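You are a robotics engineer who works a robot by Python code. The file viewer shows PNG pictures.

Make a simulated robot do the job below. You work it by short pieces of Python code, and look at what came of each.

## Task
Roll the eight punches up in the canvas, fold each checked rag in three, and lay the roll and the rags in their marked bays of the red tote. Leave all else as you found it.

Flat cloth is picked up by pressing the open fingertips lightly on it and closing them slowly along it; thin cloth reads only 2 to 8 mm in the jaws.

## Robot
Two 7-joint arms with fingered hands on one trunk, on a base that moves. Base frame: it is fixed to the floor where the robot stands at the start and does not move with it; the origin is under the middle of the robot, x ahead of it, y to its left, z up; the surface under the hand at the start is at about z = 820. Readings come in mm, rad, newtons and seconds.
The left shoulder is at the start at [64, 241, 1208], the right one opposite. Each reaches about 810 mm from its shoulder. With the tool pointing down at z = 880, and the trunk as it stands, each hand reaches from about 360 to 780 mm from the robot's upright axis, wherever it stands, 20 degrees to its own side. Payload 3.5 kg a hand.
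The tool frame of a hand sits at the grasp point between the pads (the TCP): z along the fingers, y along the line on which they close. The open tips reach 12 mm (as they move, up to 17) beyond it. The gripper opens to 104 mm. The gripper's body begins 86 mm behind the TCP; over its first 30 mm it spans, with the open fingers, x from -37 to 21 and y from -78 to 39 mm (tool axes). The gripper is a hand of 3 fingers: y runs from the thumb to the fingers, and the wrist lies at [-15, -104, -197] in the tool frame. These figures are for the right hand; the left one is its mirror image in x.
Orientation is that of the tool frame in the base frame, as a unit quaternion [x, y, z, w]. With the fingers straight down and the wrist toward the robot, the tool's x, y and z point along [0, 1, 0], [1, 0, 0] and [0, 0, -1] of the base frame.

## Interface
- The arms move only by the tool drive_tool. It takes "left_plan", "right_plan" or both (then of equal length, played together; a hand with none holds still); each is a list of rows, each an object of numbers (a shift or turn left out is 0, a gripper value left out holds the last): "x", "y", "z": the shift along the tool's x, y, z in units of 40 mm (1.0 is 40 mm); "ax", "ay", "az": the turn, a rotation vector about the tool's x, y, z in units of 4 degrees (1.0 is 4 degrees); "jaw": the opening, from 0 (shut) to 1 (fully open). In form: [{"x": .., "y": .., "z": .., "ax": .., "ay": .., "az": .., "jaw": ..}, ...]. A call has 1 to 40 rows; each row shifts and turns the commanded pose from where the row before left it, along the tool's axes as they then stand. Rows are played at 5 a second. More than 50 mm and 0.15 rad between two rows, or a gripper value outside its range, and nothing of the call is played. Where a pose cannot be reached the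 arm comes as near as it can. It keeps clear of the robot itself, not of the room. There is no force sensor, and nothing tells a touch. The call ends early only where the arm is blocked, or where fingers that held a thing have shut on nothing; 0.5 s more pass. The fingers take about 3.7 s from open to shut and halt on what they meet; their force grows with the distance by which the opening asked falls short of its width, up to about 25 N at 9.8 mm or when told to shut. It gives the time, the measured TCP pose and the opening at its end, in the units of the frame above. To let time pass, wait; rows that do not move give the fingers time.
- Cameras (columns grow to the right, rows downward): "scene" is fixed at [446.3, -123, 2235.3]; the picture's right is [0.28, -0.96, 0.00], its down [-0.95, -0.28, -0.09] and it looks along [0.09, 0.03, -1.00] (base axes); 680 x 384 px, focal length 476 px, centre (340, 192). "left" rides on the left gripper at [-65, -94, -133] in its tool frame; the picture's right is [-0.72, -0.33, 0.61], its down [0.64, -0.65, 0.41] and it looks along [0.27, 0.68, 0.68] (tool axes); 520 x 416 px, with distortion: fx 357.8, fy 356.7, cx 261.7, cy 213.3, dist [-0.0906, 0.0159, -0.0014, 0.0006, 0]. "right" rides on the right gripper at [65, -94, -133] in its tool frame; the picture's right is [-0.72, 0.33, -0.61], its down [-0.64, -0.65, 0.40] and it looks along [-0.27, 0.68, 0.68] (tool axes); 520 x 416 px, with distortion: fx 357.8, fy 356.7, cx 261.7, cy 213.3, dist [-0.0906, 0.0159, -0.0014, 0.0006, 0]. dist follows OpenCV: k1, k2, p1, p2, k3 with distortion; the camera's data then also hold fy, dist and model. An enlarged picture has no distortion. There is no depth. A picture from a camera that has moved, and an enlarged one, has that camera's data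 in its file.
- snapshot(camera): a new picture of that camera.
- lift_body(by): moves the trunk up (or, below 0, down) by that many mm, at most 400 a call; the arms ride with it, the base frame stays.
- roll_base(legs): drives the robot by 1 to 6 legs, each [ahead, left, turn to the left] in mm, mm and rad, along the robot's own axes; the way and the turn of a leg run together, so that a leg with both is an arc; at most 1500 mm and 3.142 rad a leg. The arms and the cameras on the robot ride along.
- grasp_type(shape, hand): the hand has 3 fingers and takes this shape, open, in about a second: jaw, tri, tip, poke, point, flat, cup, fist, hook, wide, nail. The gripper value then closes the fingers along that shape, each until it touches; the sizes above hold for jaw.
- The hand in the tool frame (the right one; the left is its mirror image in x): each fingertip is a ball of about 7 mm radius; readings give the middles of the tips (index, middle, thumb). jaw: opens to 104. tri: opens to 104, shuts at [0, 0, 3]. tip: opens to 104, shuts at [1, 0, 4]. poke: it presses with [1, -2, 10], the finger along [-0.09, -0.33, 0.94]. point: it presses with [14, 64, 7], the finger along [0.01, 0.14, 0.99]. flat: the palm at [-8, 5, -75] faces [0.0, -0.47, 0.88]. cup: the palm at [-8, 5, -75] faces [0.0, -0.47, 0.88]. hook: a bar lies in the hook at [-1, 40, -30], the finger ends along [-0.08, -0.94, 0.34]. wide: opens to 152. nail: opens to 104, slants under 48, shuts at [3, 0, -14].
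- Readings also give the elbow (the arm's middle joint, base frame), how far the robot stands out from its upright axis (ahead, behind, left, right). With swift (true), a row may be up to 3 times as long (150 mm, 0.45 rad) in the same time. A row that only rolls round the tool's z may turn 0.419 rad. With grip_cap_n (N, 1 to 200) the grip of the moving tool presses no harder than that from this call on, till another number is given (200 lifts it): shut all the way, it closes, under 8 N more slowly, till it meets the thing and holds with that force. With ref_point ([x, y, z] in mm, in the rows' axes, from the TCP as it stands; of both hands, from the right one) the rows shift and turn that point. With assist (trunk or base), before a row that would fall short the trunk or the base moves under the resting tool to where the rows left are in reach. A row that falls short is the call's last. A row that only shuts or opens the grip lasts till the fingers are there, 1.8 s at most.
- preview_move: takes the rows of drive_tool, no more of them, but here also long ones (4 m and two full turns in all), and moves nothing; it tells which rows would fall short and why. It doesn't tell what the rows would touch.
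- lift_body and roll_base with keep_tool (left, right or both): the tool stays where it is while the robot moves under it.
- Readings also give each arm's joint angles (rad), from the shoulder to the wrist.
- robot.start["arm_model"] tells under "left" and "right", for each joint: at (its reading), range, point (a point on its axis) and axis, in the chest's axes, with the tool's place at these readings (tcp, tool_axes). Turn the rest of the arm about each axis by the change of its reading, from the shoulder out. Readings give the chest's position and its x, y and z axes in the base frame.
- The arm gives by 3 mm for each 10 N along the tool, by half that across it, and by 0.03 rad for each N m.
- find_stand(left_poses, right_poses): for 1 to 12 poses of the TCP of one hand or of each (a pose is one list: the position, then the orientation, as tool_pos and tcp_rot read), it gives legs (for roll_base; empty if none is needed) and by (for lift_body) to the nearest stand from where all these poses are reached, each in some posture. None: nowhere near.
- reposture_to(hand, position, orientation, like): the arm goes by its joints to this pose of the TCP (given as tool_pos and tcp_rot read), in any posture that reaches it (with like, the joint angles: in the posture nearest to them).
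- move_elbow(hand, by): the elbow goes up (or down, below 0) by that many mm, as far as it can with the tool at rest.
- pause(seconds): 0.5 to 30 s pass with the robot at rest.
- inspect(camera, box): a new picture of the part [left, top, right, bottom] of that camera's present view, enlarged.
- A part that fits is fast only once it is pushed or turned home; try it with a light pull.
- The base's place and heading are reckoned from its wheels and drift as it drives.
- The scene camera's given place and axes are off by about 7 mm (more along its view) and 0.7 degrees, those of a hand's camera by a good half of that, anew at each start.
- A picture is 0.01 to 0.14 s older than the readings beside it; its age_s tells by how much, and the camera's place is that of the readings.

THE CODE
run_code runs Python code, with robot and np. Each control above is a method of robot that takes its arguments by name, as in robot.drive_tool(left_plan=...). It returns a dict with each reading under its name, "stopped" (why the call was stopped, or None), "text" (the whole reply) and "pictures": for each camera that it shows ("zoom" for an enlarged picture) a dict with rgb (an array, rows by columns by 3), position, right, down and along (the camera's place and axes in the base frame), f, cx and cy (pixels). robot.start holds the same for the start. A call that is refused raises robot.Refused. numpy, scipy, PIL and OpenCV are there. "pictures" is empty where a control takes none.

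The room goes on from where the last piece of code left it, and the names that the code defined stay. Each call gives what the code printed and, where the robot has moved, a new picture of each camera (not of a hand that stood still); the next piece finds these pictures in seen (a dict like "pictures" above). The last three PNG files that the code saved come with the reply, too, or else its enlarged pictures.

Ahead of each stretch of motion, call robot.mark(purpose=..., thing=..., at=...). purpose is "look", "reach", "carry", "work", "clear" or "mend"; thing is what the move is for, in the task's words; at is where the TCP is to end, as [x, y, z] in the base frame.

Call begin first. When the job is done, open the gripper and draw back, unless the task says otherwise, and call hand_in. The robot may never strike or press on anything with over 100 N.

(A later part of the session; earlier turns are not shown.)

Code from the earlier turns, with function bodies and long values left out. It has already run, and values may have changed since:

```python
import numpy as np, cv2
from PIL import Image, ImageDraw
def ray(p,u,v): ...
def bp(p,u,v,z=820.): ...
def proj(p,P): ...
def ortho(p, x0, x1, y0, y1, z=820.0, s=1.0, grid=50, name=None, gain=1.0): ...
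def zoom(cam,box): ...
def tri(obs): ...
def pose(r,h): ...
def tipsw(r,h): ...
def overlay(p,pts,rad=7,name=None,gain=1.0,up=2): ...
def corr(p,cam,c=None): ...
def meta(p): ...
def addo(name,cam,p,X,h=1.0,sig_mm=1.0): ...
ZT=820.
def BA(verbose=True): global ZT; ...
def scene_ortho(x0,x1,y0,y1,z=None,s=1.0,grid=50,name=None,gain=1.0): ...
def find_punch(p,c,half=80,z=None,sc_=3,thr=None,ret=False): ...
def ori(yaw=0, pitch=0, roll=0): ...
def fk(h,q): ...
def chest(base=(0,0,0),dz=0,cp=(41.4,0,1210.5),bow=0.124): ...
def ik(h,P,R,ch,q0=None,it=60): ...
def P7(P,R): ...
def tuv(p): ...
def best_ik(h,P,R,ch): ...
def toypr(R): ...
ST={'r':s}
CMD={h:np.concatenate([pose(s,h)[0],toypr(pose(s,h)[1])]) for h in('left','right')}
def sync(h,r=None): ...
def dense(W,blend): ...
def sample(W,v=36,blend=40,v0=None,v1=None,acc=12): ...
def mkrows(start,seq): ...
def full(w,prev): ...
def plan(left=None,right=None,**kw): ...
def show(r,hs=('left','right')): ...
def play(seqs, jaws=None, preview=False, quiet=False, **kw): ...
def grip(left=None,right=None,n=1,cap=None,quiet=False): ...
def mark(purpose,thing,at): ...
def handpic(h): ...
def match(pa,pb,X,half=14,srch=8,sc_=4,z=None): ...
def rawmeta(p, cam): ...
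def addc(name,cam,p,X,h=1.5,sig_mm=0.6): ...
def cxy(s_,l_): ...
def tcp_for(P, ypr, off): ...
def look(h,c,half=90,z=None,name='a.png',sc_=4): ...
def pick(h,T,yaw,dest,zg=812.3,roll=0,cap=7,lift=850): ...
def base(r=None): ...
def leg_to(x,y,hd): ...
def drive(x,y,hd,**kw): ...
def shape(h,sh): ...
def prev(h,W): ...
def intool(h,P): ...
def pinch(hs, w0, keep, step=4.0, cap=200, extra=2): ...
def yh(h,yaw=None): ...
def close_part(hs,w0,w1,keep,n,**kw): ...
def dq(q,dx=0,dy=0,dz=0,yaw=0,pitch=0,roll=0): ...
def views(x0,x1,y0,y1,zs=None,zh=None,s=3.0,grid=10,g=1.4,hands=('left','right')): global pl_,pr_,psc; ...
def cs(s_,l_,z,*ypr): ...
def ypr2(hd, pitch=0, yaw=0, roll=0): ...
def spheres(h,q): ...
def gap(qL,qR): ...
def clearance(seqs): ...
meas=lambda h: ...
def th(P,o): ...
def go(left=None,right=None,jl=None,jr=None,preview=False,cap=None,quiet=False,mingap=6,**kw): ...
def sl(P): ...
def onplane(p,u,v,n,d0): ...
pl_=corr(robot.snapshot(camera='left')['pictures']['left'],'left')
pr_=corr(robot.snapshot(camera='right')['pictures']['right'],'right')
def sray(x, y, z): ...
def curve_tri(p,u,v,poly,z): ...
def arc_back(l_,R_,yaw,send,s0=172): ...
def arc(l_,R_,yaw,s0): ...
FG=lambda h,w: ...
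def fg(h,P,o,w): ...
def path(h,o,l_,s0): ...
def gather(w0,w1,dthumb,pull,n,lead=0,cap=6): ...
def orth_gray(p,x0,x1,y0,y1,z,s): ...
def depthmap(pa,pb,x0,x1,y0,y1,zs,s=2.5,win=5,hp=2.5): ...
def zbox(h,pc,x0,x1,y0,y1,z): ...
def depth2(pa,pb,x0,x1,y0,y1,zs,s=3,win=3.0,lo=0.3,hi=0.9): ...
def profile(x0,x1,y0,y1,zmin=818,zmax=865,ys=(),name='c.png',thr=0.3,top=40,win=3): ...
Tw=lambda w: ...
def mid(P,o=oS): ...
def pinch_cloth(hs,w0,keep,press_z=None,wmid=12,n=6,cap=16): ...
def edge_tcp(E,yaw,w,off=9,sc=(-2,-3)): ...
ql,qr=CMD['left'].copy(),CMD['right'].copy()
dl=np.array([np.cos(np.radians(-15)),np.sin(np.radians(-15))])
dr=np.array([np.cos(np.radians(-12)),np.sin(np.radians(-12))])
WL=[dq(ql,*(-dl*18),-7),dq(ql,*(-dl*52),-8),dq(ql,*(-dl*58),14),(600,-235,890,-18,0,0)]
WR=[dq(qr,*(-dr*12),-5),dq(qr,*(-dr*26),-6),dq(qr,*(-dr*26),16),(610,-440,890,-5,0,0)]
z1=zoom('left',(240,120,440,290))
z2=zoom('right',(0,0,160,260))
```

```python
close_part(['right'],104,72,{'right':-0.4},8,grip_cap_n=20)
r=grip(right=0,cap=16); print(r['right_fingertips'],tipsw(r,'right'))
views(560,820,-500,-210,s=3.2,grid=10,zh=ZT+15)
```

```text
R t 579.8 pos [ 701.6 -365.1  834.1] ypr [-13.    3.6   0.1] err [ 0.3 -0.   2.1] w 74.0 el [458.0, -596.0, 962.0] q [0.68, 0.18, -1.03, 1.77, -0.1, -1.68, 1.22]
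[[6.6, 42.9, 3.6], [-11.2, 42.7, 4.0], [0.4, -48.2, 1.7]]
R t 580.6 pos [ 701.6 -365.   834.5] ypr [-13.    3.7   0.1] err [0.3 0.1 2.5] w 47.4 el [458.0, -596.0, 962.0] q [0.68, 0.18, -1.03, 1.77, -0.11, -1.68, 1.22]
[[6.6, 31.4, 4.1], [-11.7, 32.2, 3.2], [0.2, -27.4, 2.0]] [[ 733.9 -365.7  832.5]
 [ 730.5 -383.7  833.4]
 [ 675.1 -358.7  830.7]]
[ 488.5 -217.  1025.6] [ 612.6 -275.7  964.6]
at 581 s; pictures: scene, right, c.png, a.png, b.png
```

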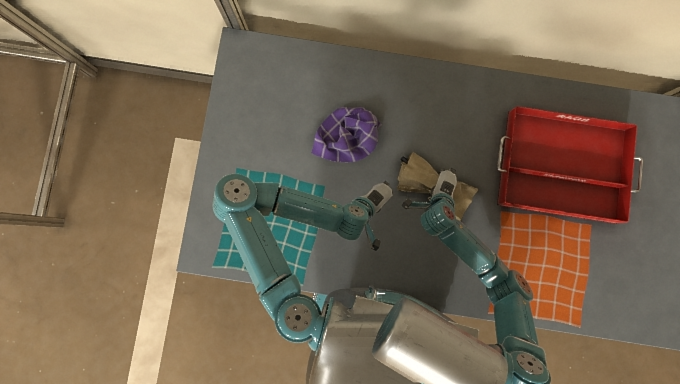

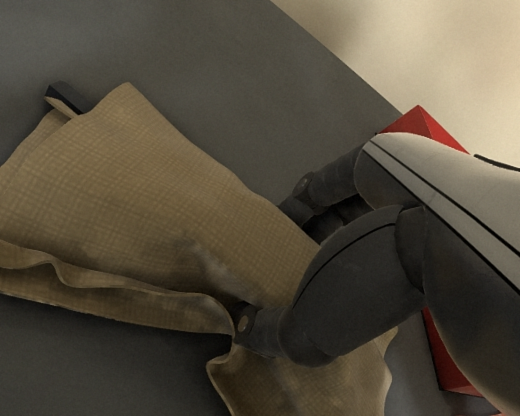

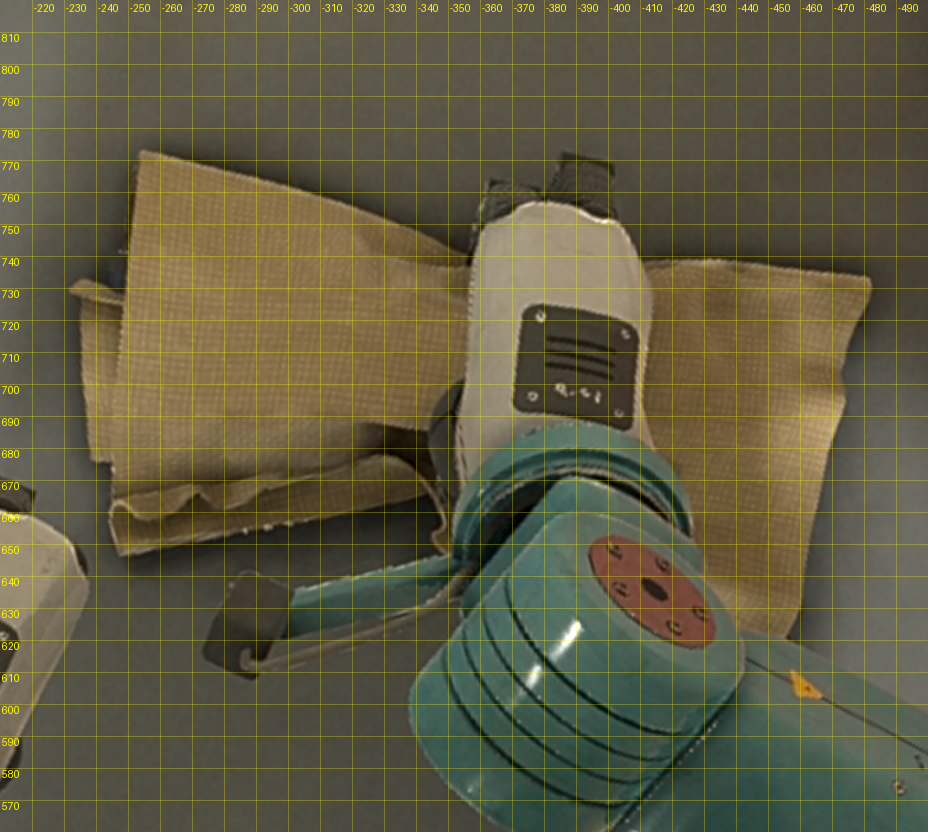

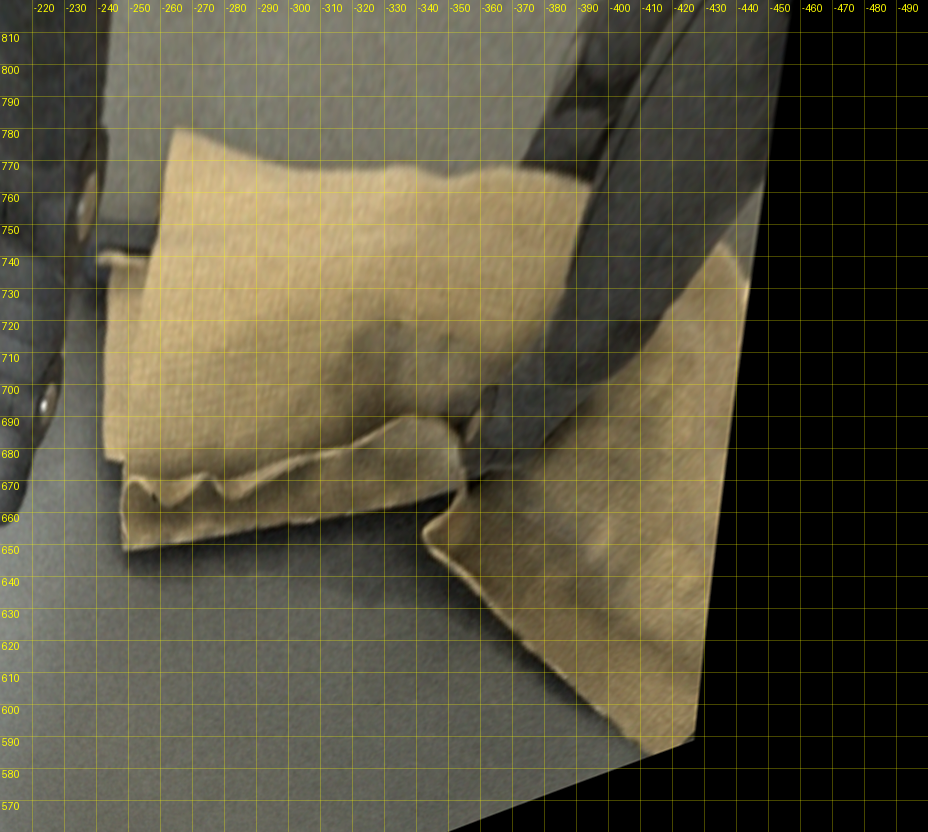

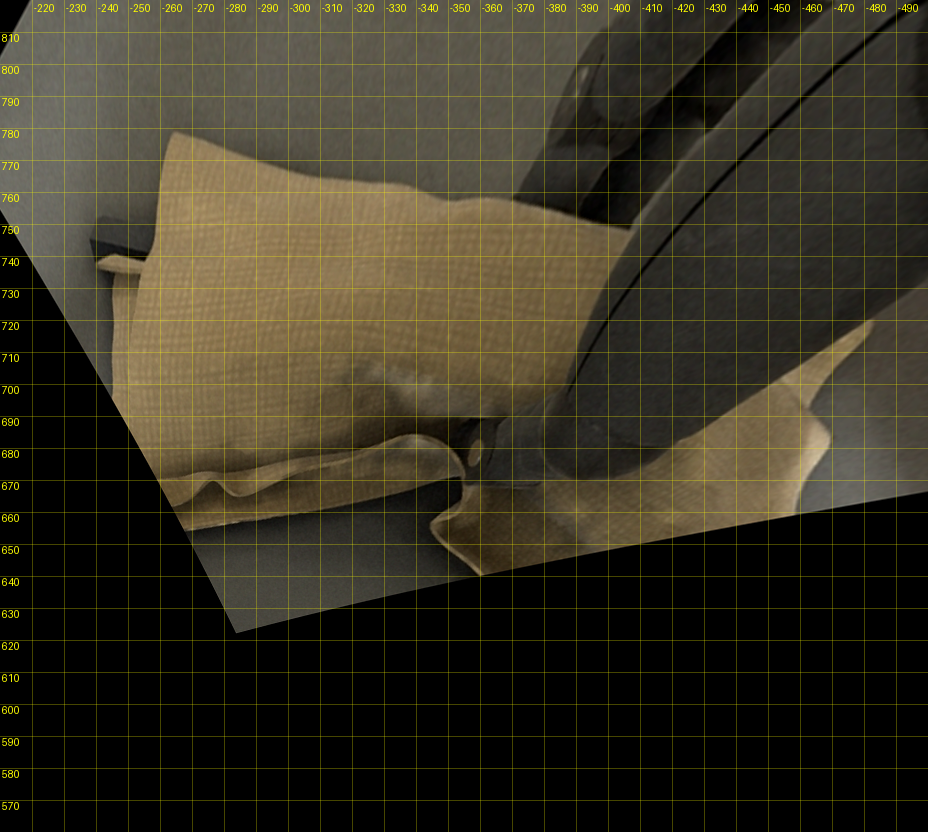

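```python
scene_ortho(640,800,-320,-200,z=ZT+10,s=6,grid=10,name='c.png',gain=2.2)
z1=zoom('left',(200,110,340,230)); Image.fromarray(np.clip(z1['rgb']*2.0,0,255).astype(np.uint8)).save('a.png')
z2=zoom('right',(0,60,160,190)); Image.fromarray(np.clip(z2['rgb']*2.0,0,255).astype(np.uint8)).save('b.png')
```

```text
at 583 s; pictures: c.png, a.png, b.png
```

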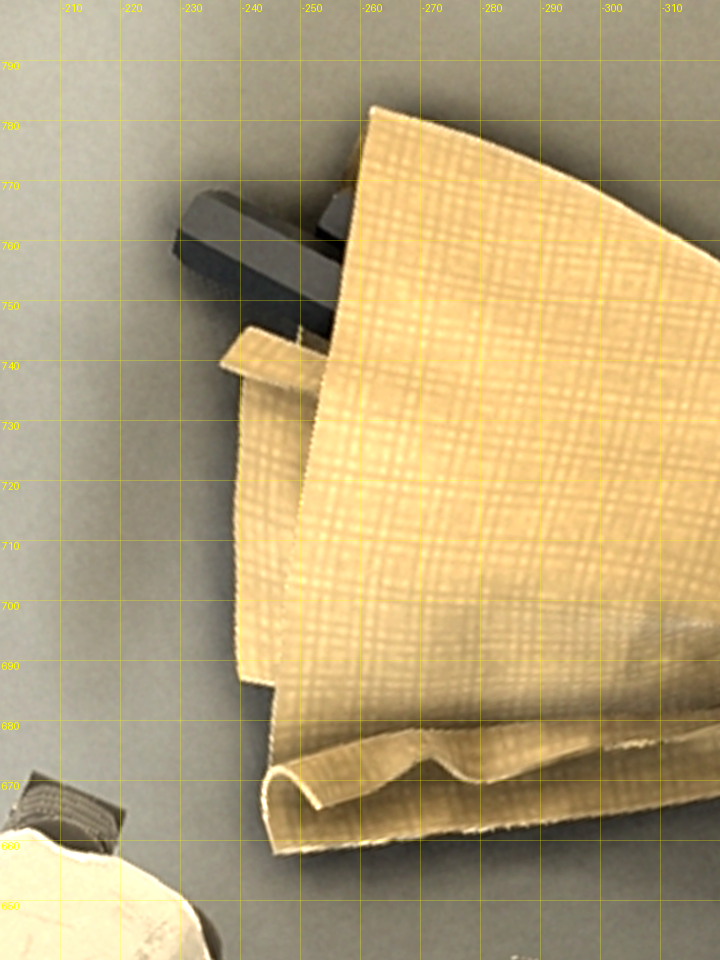

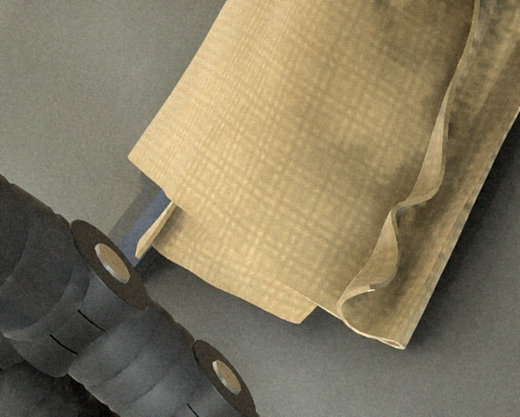

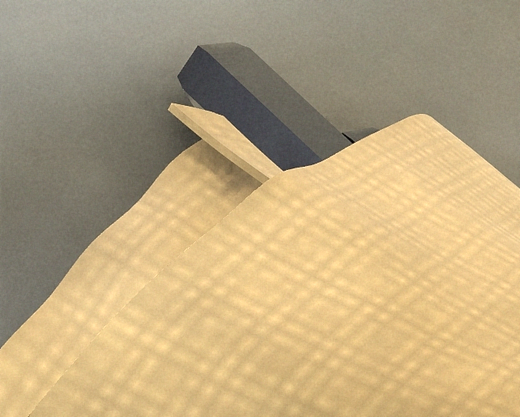

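```python
w=robot.snapshot(camera='right'); print(w['text'][:900])
w0=w['right_gripper_width'] if 'right_gripper_width' in w else 45
print(w0)
r=grip(right=w0+6,cap=8); print(r['right_fingertips'])
views(600,820,-510,-200,s=3.0,grid=10,zh=ZT+12,g=1.7)
```

```text
taken
45
R t 583.9 pos [ 701.9 -365.1  834.4] ypr [-13.    3.6   0.1] err [ 0.6 -0.   2.4] w 53.2 el [458.0, -596.0, 962.0] q [0.68, 0.18, -1.03, 1.77, -0.1, -1.68, 1.22]
[[5.9, 33.4, 4.2], [-11.4, 33.1, 3.8], [-0.2, -35.8, 2.8]]
[ 488.3 -217.  1025.6] [ 612.9 -275.8  965.3]
at 584 s; pictures: scene, right, c.png, a.png, b.png
```

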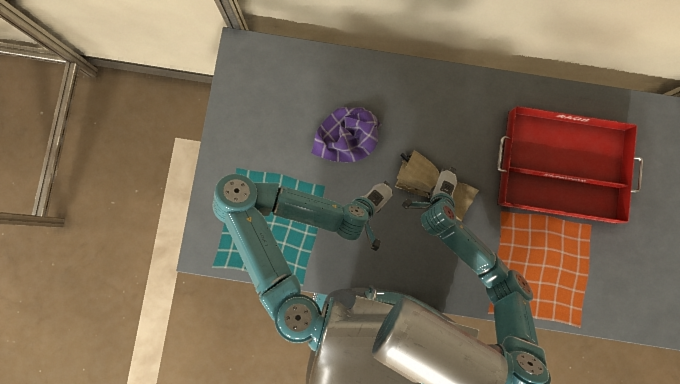

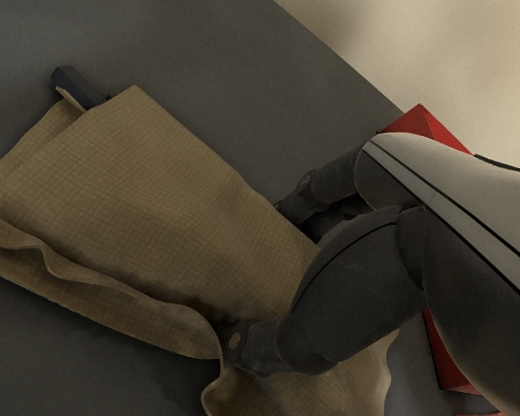

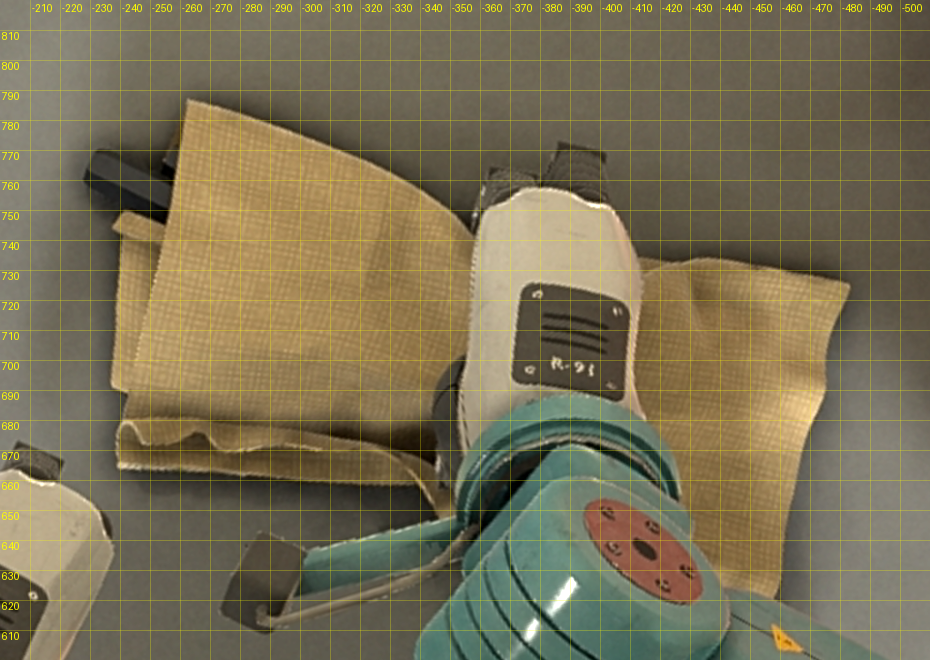

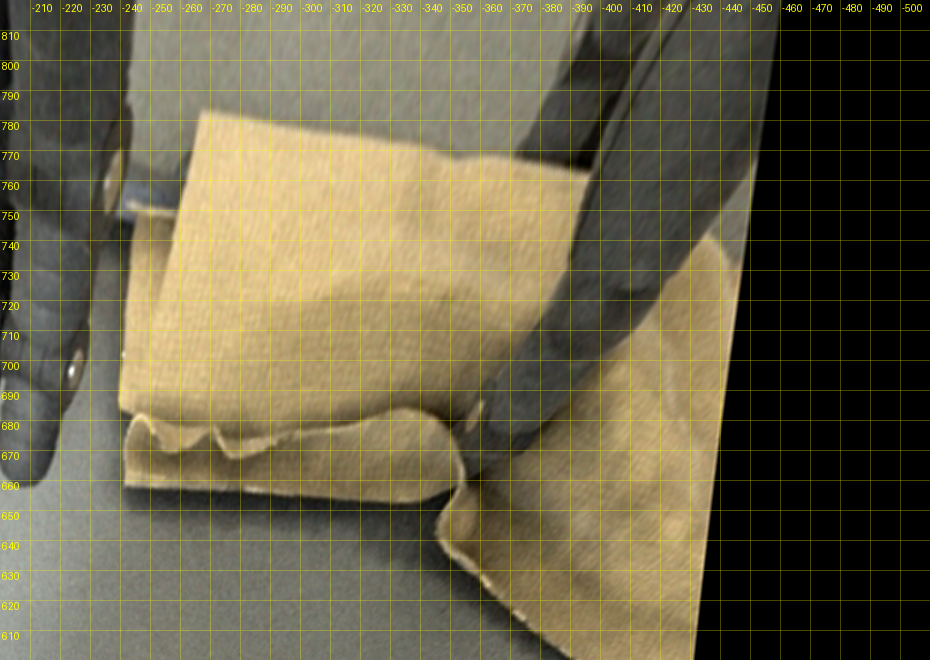

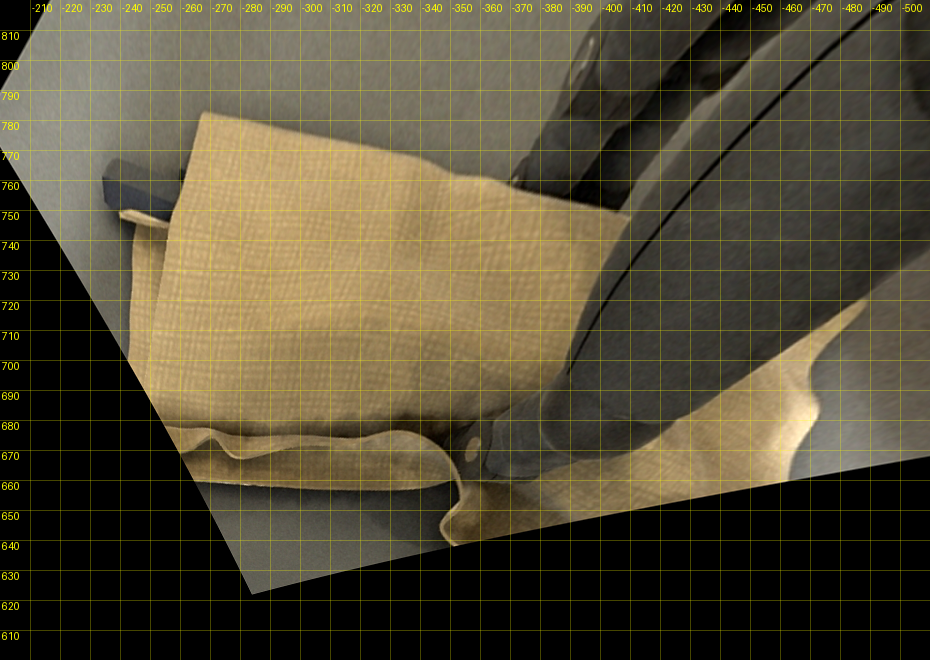

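```python
mark('mend','roll',(690,-460,890))
close_part(['right'],53,101,{'right':0},7,quiet=True,grip_cap_n=20)
q=CMD['right'].copy()
go(right=[dq(q,0,0,30),dq(q,-5,-30,55,3,-4),(670,-470,895,-8,0,0)],v=16,blend=15,v0=5)
views(580,820,-510,-200,s=3.0,grid=10,zh=ZT+12,g=1.6)
```

```text
[[6.1, 55.7, 4.3], [-10.8, 57.8, 3.8], [0.2, -59.8, 1.0]]
R t 590.2 pos [ 669.9 -470.3  895.4] ypr [-8.1  0.2  0.2] err [-0.1 -0.3  0.4] w 97.6 el [436.0, -692.0, 978.0] q [0.62, 0.5, -0.8, 2.19, 0.17, -1.79, 1.04]
[ 488.8 -216.9 1025.5] [ 582.1 -390.4 1032.6]
at 590 s; pictures: scene, right, c.png, a.png, b.png
```

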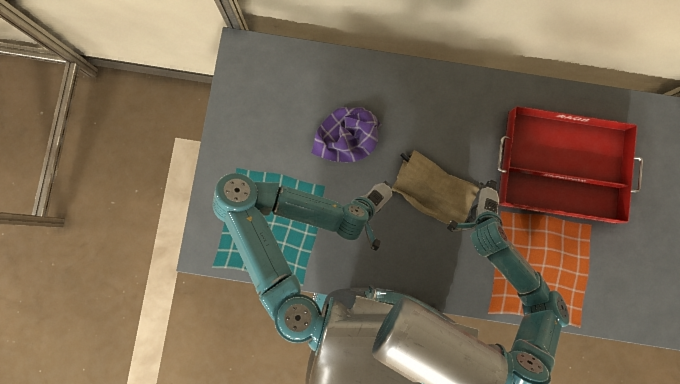

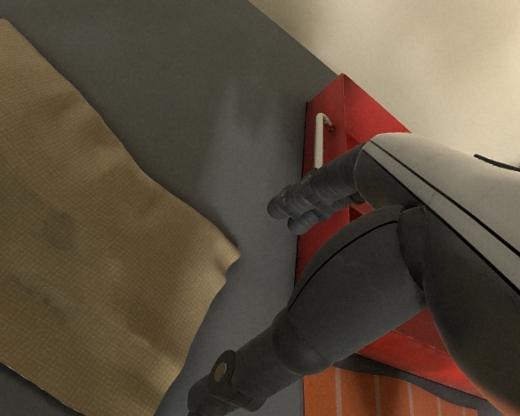

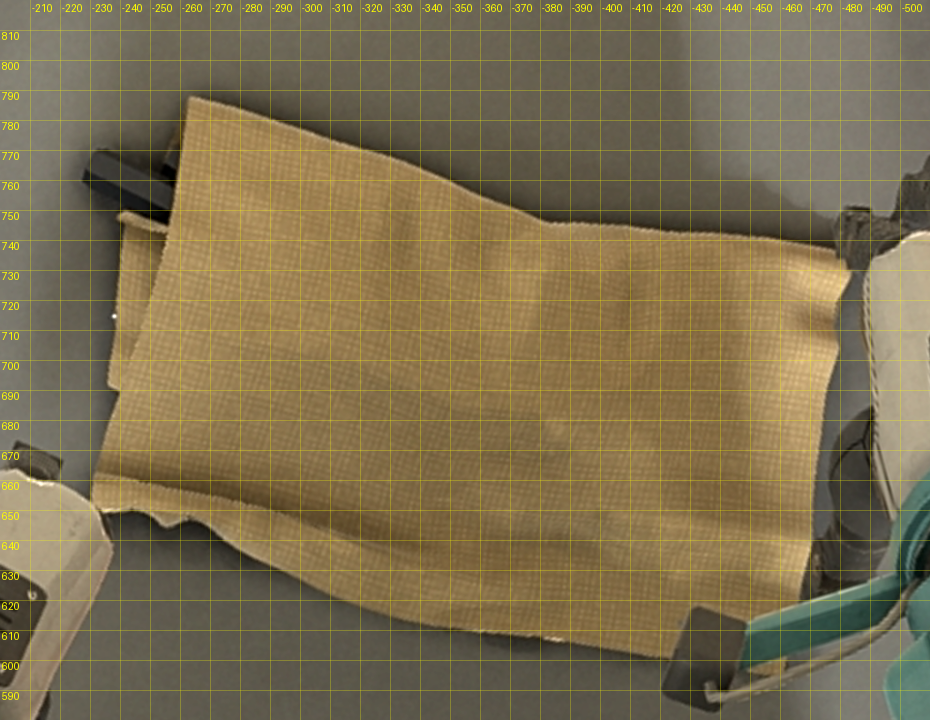

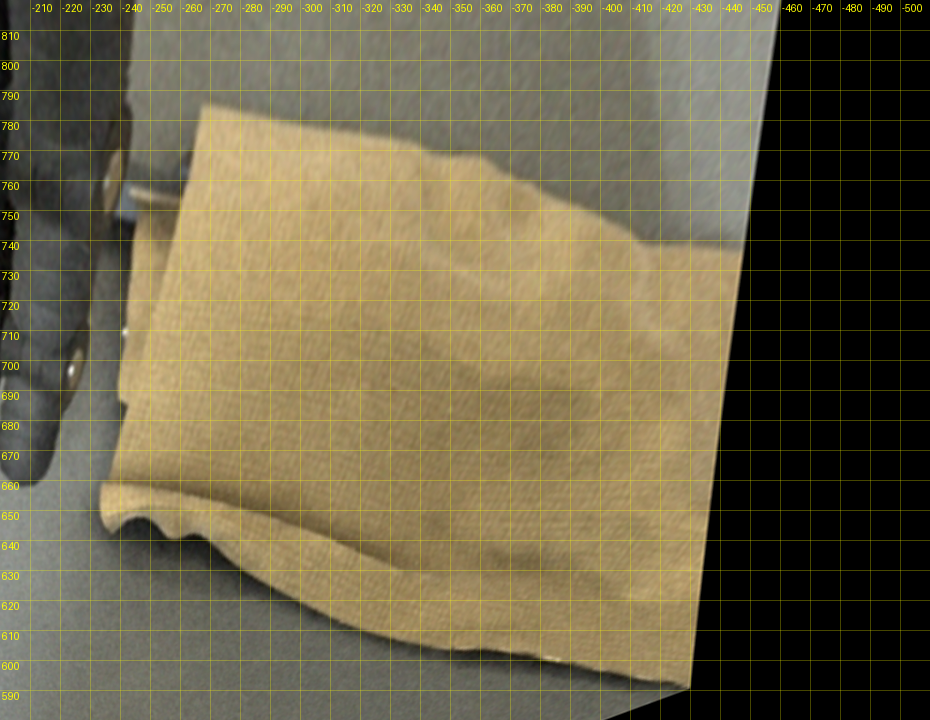

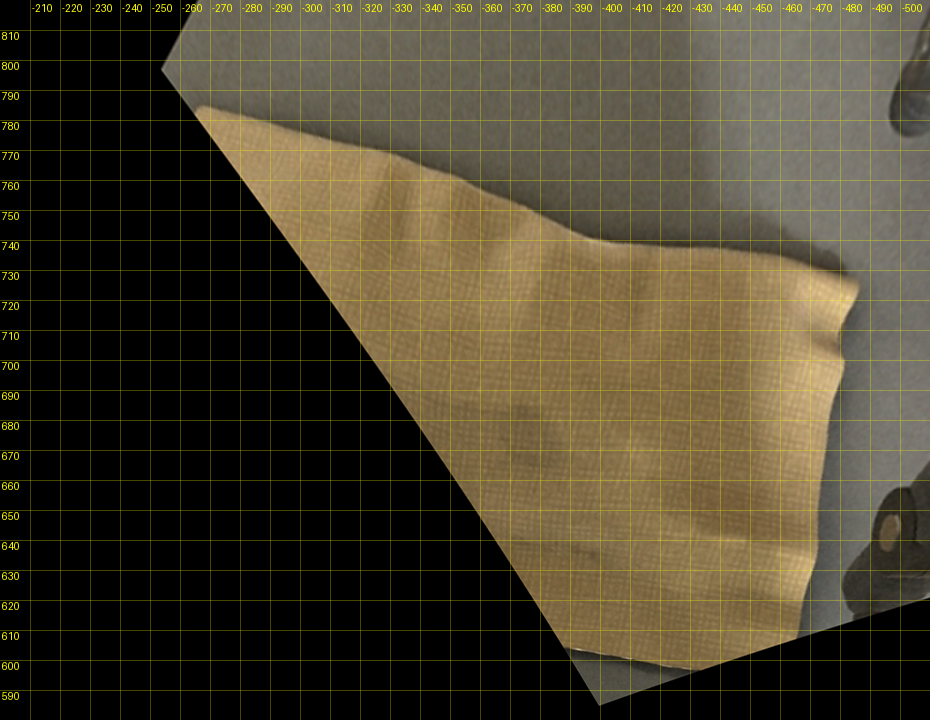

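```python
def cost_vol(pa,pb,x0,x1,y0,y1,zs,s=3,win=2.5,lo=0.35,hi=1.6):
    C=[]; G=lambda I,sg: cv2.GaussianBlur(I,(0,0),sg*s)
    for z in zs:
        A=orth_gray(pa,x0,x1,y0,y1,z,s); B=orth_gray(pb,x0,x1,y0,y1,z,s)
        ok=np.isfinite(A)&np.isfinite(B); A=np.log(np.nan_to_num(A,nan=50)+5); B=np.log(np.nan_to_num(B,nan=50)+5)
        A=np.clip(G(A,lo)-G(A,hi),-.025,.025)*ok; B=np.clip(G(B,lo)-G(B,hi),-.025,.025)*ok
        c=G(A*B,win)/np.sqrt(G(A*A,win)*G(B*B,win)+1e-12); c[~ok]=0; C.append(c[1::s*2,1::s*2])
    return np.array(C)
def sgm(C,lam=0.035,cap=0.6):
    D=C.shape[0]; cost=(1-C).transpose(1,2,0); idx=np.arange(D); Pn=np.minimum(lam*np.abs(idx[:,None]-idx[None])**1.3,cap*2)
    tot=np.zeros_like(cost)
    for tr in(0,1):
        for fl in(0,1):
            c=cost.transpose(1,0,2) if tr else cost; c=c[::-1] if fl else c
            Lr=np.zeros_like(c); Lr[0]=c[0]
            for i in range(1,len(c)):
                m=(Lr[i-1][:,None,:]+Pn[None]).min(2); Lr[i]=c[i]+m-m.min(1,keepdims=True)
            Lr=Lr[::-1] if fl else Lr; tot+=Lr.transpose(1,0,2) if tr else Lr
    return tot.argmin(2)
def surf(x0,x1,y0,y1,zmin=820,zmax=862,pairs=('lr','ls','rs'),name='d.png',top=35,ys=()):
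    zs=np.arange(zmin,zmax,1.0); ims={}
    if any('l' in p for p in pairs): ims['l']=zbox('left',pl_,x0,x1,y0,y1,(zmin+zmax)/2)
    if any('r' in p for p in pairs): ims['r']=zbox('right',pr_,x0,x1,y0,y1,(zmin+zmax)/2)
    if any('s' in p for p in pairs): ims['s']=scene_ortho(x0,x1,y0,y1,z=(zmin+zmax)/2)[1]
    Cs=[cost_vol(ims[p[0]],ims[p[1]],x0,x1,y0,y1,zs) for p in pairs]
    print([round(float(c.max(0).mean()),2) for c in Cs])
    Z=zs[sgm(np.sum(Cs,0)/np.sqrt(len(Cs)))]-820.4
    im=cv2.applyColorMap(np.clip(Z/top*255,0,255).astype(np.uint8),cv2.COLORMAP_JET)[:,:,::-1]
    I=Image.fromarray(np.ascontiguousarray(im)).resize((im.shape[1]*7,im.shape[0]*7),Image.BILINEAR); d=ImageDraw.Draw(I,'RGBA'); s=3.5
    for x in range(int(np.ceil(x0/20))*20,x1,20): d.line([(0,(x1-x)*s),(I.width,(x1-x)*s)],fill=(0,0,0,70)); d.text((2,(x1-x)*s),str(x),fill=(255,255,255,255))
    for y in range(int(np.ceil(y0/20))*20,y1,20): d.line([((y1-y)*s,0),((y1-y)*s,I.height)],fill=(0,0,0,70)); d.text(((y1-y)*s+2,2),str(y),fill=(255,255,255,255))
    I.save(name)
    for y in ys: print(y,' '.join(f"{x}:{Z[int((x1-x)/2),int((y1-y)/2)]:.0f}" for x in range(x0+6,x1-2,8)))
    return Z
Z=surf(620,800,-490,-220,pairs=('lr',),name='a.png')
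Z=surf(620,800,-490,-220,pairs=('ls',),name='b.png')
Z=surf(620,800,-490,-220,pairs=('rs',),name='c.png')
```

```text
[0.2]
[0.3]
[0.26]
at 590 s; pictures: a.png, b.png, c.png
```

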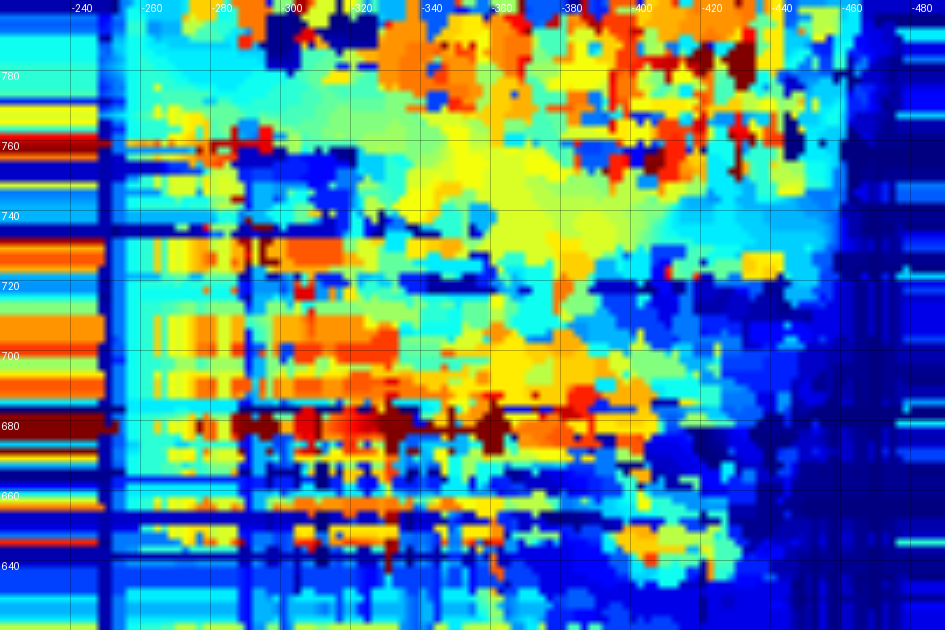

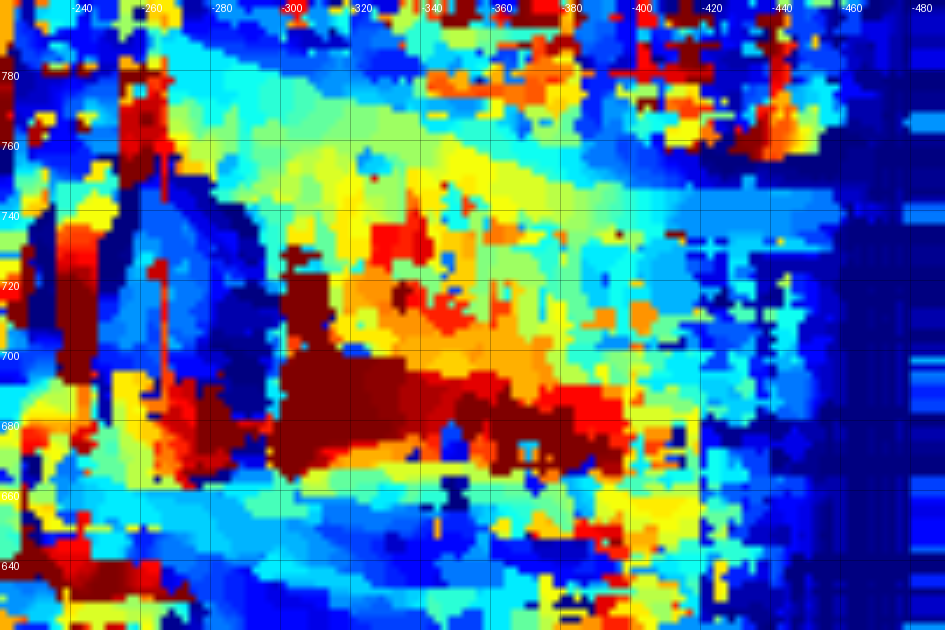

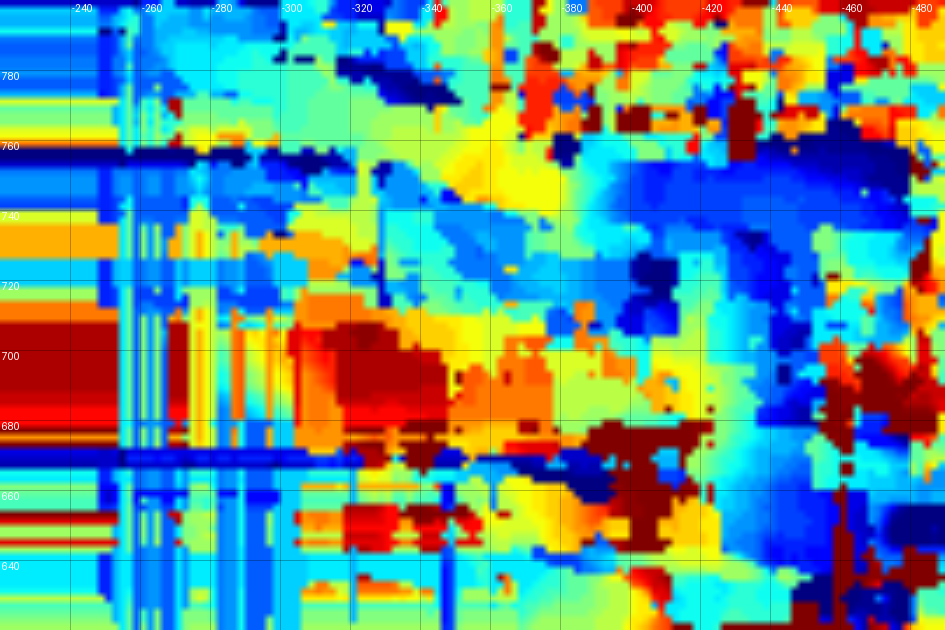

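```python
mark('mend','two punches sticking out',(768,-215,833))
r=shape('left','point'); print(r['left_fingertips'],r['left_gripper_width'])
tipL=np.array(r['left_fingertips'][0])
o=ypr2(-22,0,0,-42); print(o)
def pt(P,o=o): return (*tcp_for(P,o,tipL),*o)
W=[pt((735,-205,885),ypr2(-23,0,0,-30)),pt((770,-211,862)),pt((769,-213,832.5))]
print(np.round(W,1))
go(left=W,v=22,blend=15,v1=4,preview=True)
for w_ in W[1:]:
    S,rad=spheres('left',np.array(w_)); print(np.round(np.c_[S,rad]))
print(ori(*o).apply(np.array(r['left_fingertips']))+np.array(W[-1][:3]))
```

```text
[[-14.2, 64.3, -1.0], [10.2, -8.7, -52.1], [-17.5, 32.9, -27.1]] 0.0
(np.float64(-22.000000000000004), np.float64(1.2722218725854067e-14), np.float64(-41.99999999999999))
[[ 680.4 -169.   877.   -23.    -0.   -30. ]
 [ 714.1 -177.7  851.8  -22.     0.   -42. ]
 [ 713.1 -179.7  822.3  -22.     0.   -42. ]]
13 rows; every row is in reach
left fingertips at the last pose, as now bent (base frame): [[769.0, -213.0, 832.0], [722.0, -138.0, 854.0], [746.0, -188.0, 854.0]]
[[ 642. -105.  994.   21.]
 [ 656.  -87.  988.   12.]
 [ 669.  -70.  981.   12.]
 [ 754. -134.  909.   26.]
 [ 735. -112.  924.   30.]
 [ 712.  -90.  934.   34.]
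 [ 687. -112.  907.   24.]
 [ 695.  -50.  960.   42.]
 [ 671.   -6.  988.   52.]
 [ 760. -158.  887.   20.]
 [ 735. -173.  861.   18.]
 [ 697. -153.  870.   14.]
 [ 714. -178.  852.   16.]]
[[ 641. -107.  965.   21.]
 [ 655.  -89.  959.   12.]
 [ 668.  -72.  952.   12.]
 [ 753. -136.  880.   26.]
 [ 734. -114.  895.   30.]
 [ 711.  -92.  904.   34.]
 [ 686. -114.  878.   24.]
 [ 694.  -52.  931.   42.]
 [ 670.   -8.  959.   52.]
 [ 759. -160.  857.   20.]
 [ 734. -175.  831.   18.]
 [ 696. -155.  841.   14.]
 [ 713. -180.  822.   16.]]
[[ 769.  -213.   832.5]
 [ 720.9 -137.1  854.1]
 [ 745.5 -187.3  854.1]]
at 592 s; pictures: scene, left
```

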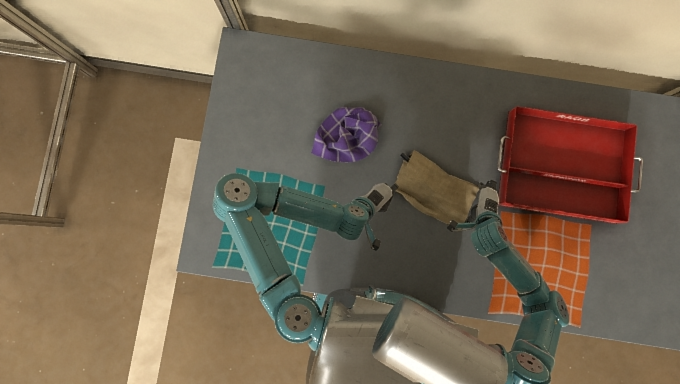

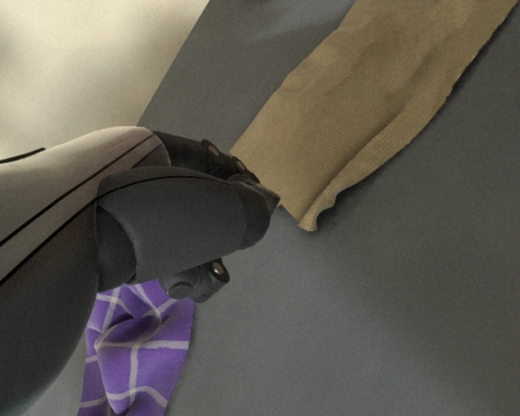

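```python
o=ypr2(-22,0,0,-38)
W=[pt((735,-212,885),ypr2(-23,0,0,-28)),pt((769,-215,862),o),pt((768,-216,832.5),o)]
go(left=W,v=22,blend=15,v1=4)
print(tipsw(ST['r'],'left'))
views(640,820,-380,-140,s=4,grid=10,zh=ZT+8,g=1.7,hands=('right',),zs=ZT+8)
```

```text
L t 594.6 pos [ 712.5 -181.9  823.1] ypr [-22.1   0.  -38. ] err [0.2 0.2 0.1] w 96.0 el [467.0, 124.0, 1105.0] q [1.22, 0.86, -1.68, 1.51, 2.11, -0.34, -0.12]
[[ 767.  -215.   831.8]
 [ 722.5 -138.7  862.4]
 [ 741.5 -190.8  855.6]]
[ 638.3 -117.2  966.8] [ 582.2 -390.2 1032.6]
at 595 s; pictures: scene, left, c.png, b.png
```

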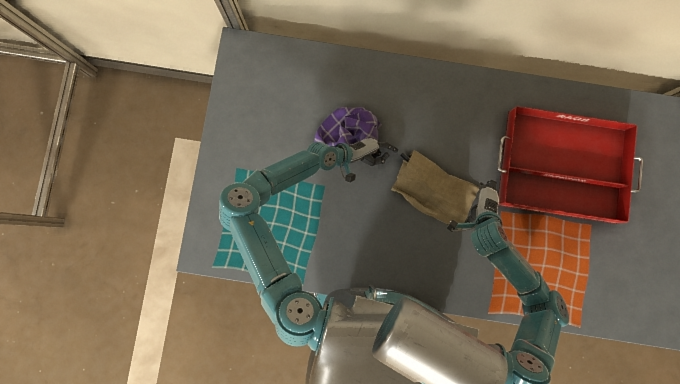

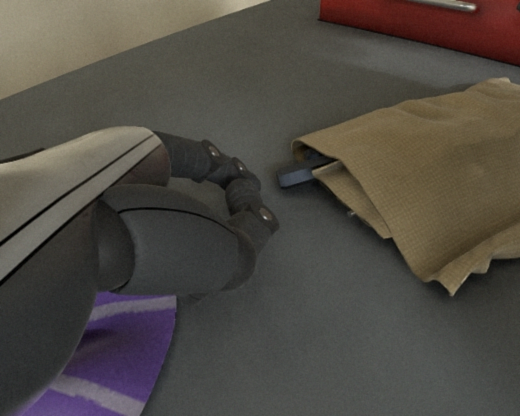

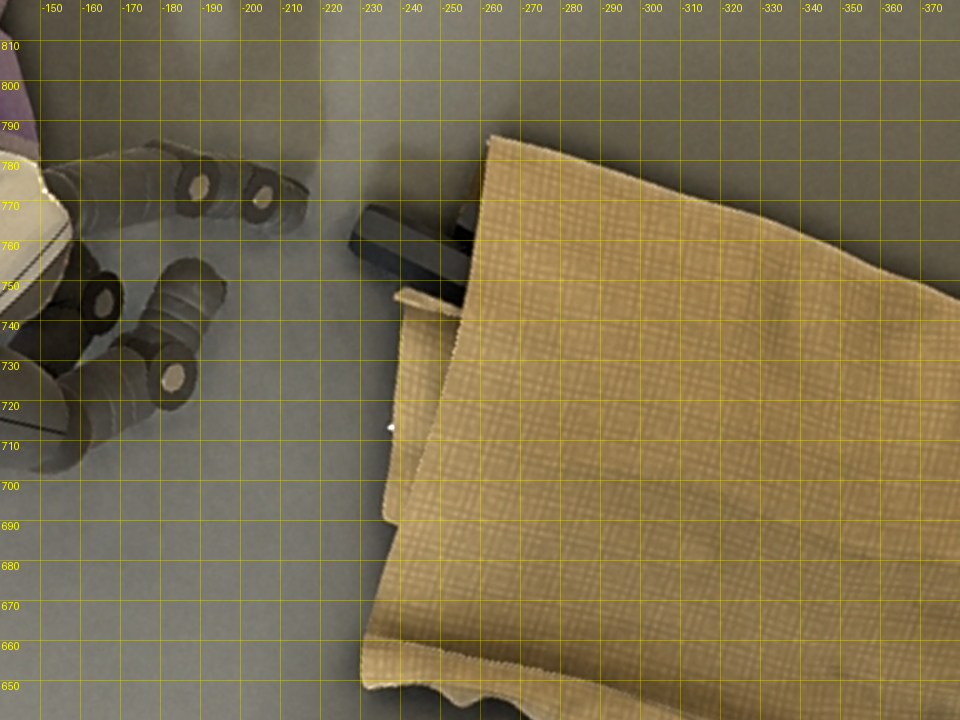

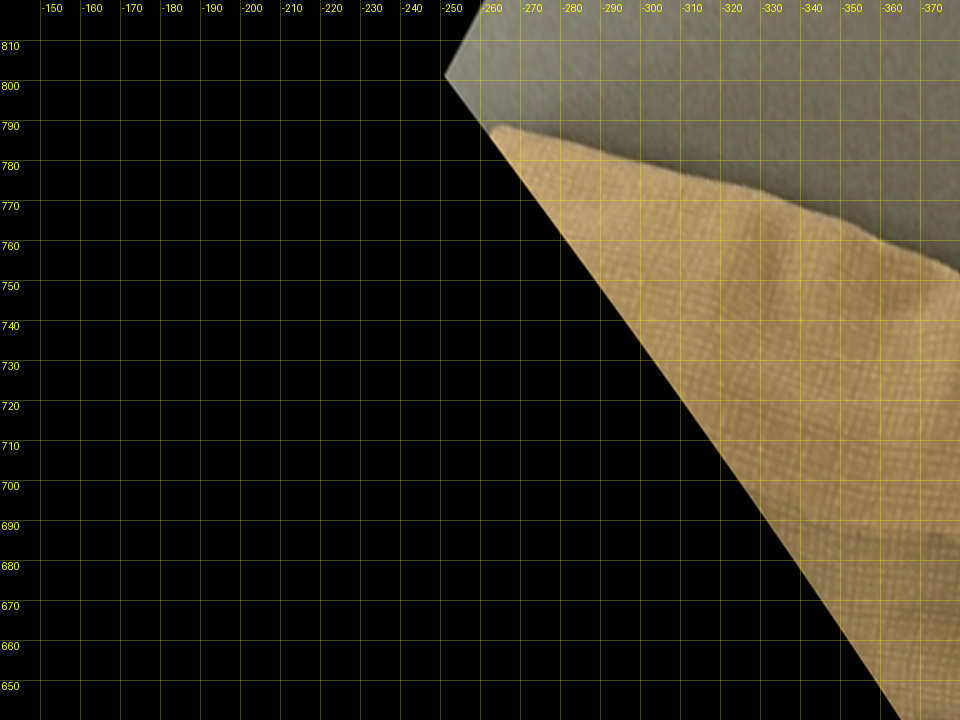

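```python
z1=zoom('left',(265,110,425,260)); Image.fromarray(np.clip((z1['rgb']/255.)**0.7*330,0,255).astype(np.uint8)).save('a.png')
z1=zoom('left',(270,60,520,310)); Image.fromarray(np.clip(z1['rgb']*1.9,0,255).astype(np.uint8)).save('b.png')
```

```text
at 595 s; pictures: a.png, b.png
```

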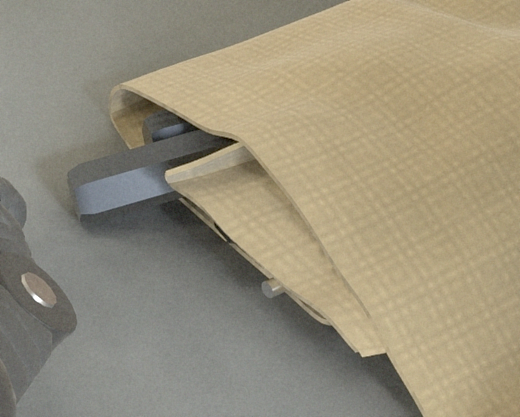

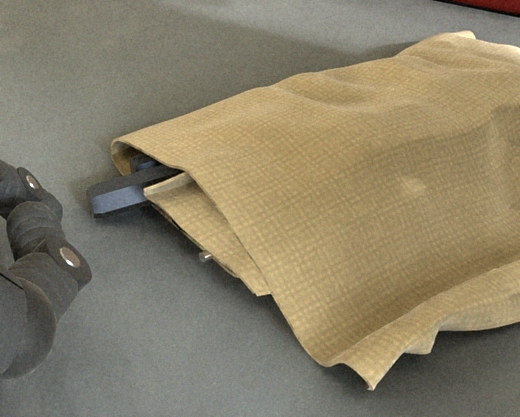

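```python
tipL=np.array(ST['r']['left_fingertips'][0])
W=[pt((763.5,-227,832.3),o),pt((753.5,-251,832.3),o),pt((752.5,-256,832.8),o),pt((743,-281,833),o)]
mark('mend','two punches sticking out',W[-1])
go(left=W,v=7,blend=4,v0=4,v1=3)
print(tipsw(ST['r'],'left'))
views(600,820,-500,-180,s=3,grid=10,zh=ZT+12,g=1.6,hands=('right',),zs=ZT+8)
z1=zoom('left',(200,60,520,330)); Image.fromarray(np.clip(z1['rgb']*1.9,0,255).astype(np.uint8)).save('a.png')
```

```text
L t 597.3 pos [ 688.4 -247.7  823.8] ypr [-22.  -0. -38.] err [-0.   0.3 -0.5] w 0.0 el [519.0, 87.0, 1154.0] q [1.54, 0.68, -2.2, 1.66, 1.9, 0.02, 0.36]
[[ 743.  -280.7  832.5]
 [ 698.3 -204.5  863.1]
 [ 717.4 -256.6  856.2]]
[ 614.  -183.4  967.7] [ 582.2 -390.2 1032.5]
at 597 s; pictures: scene, left, c.png, b.png, a.png
```

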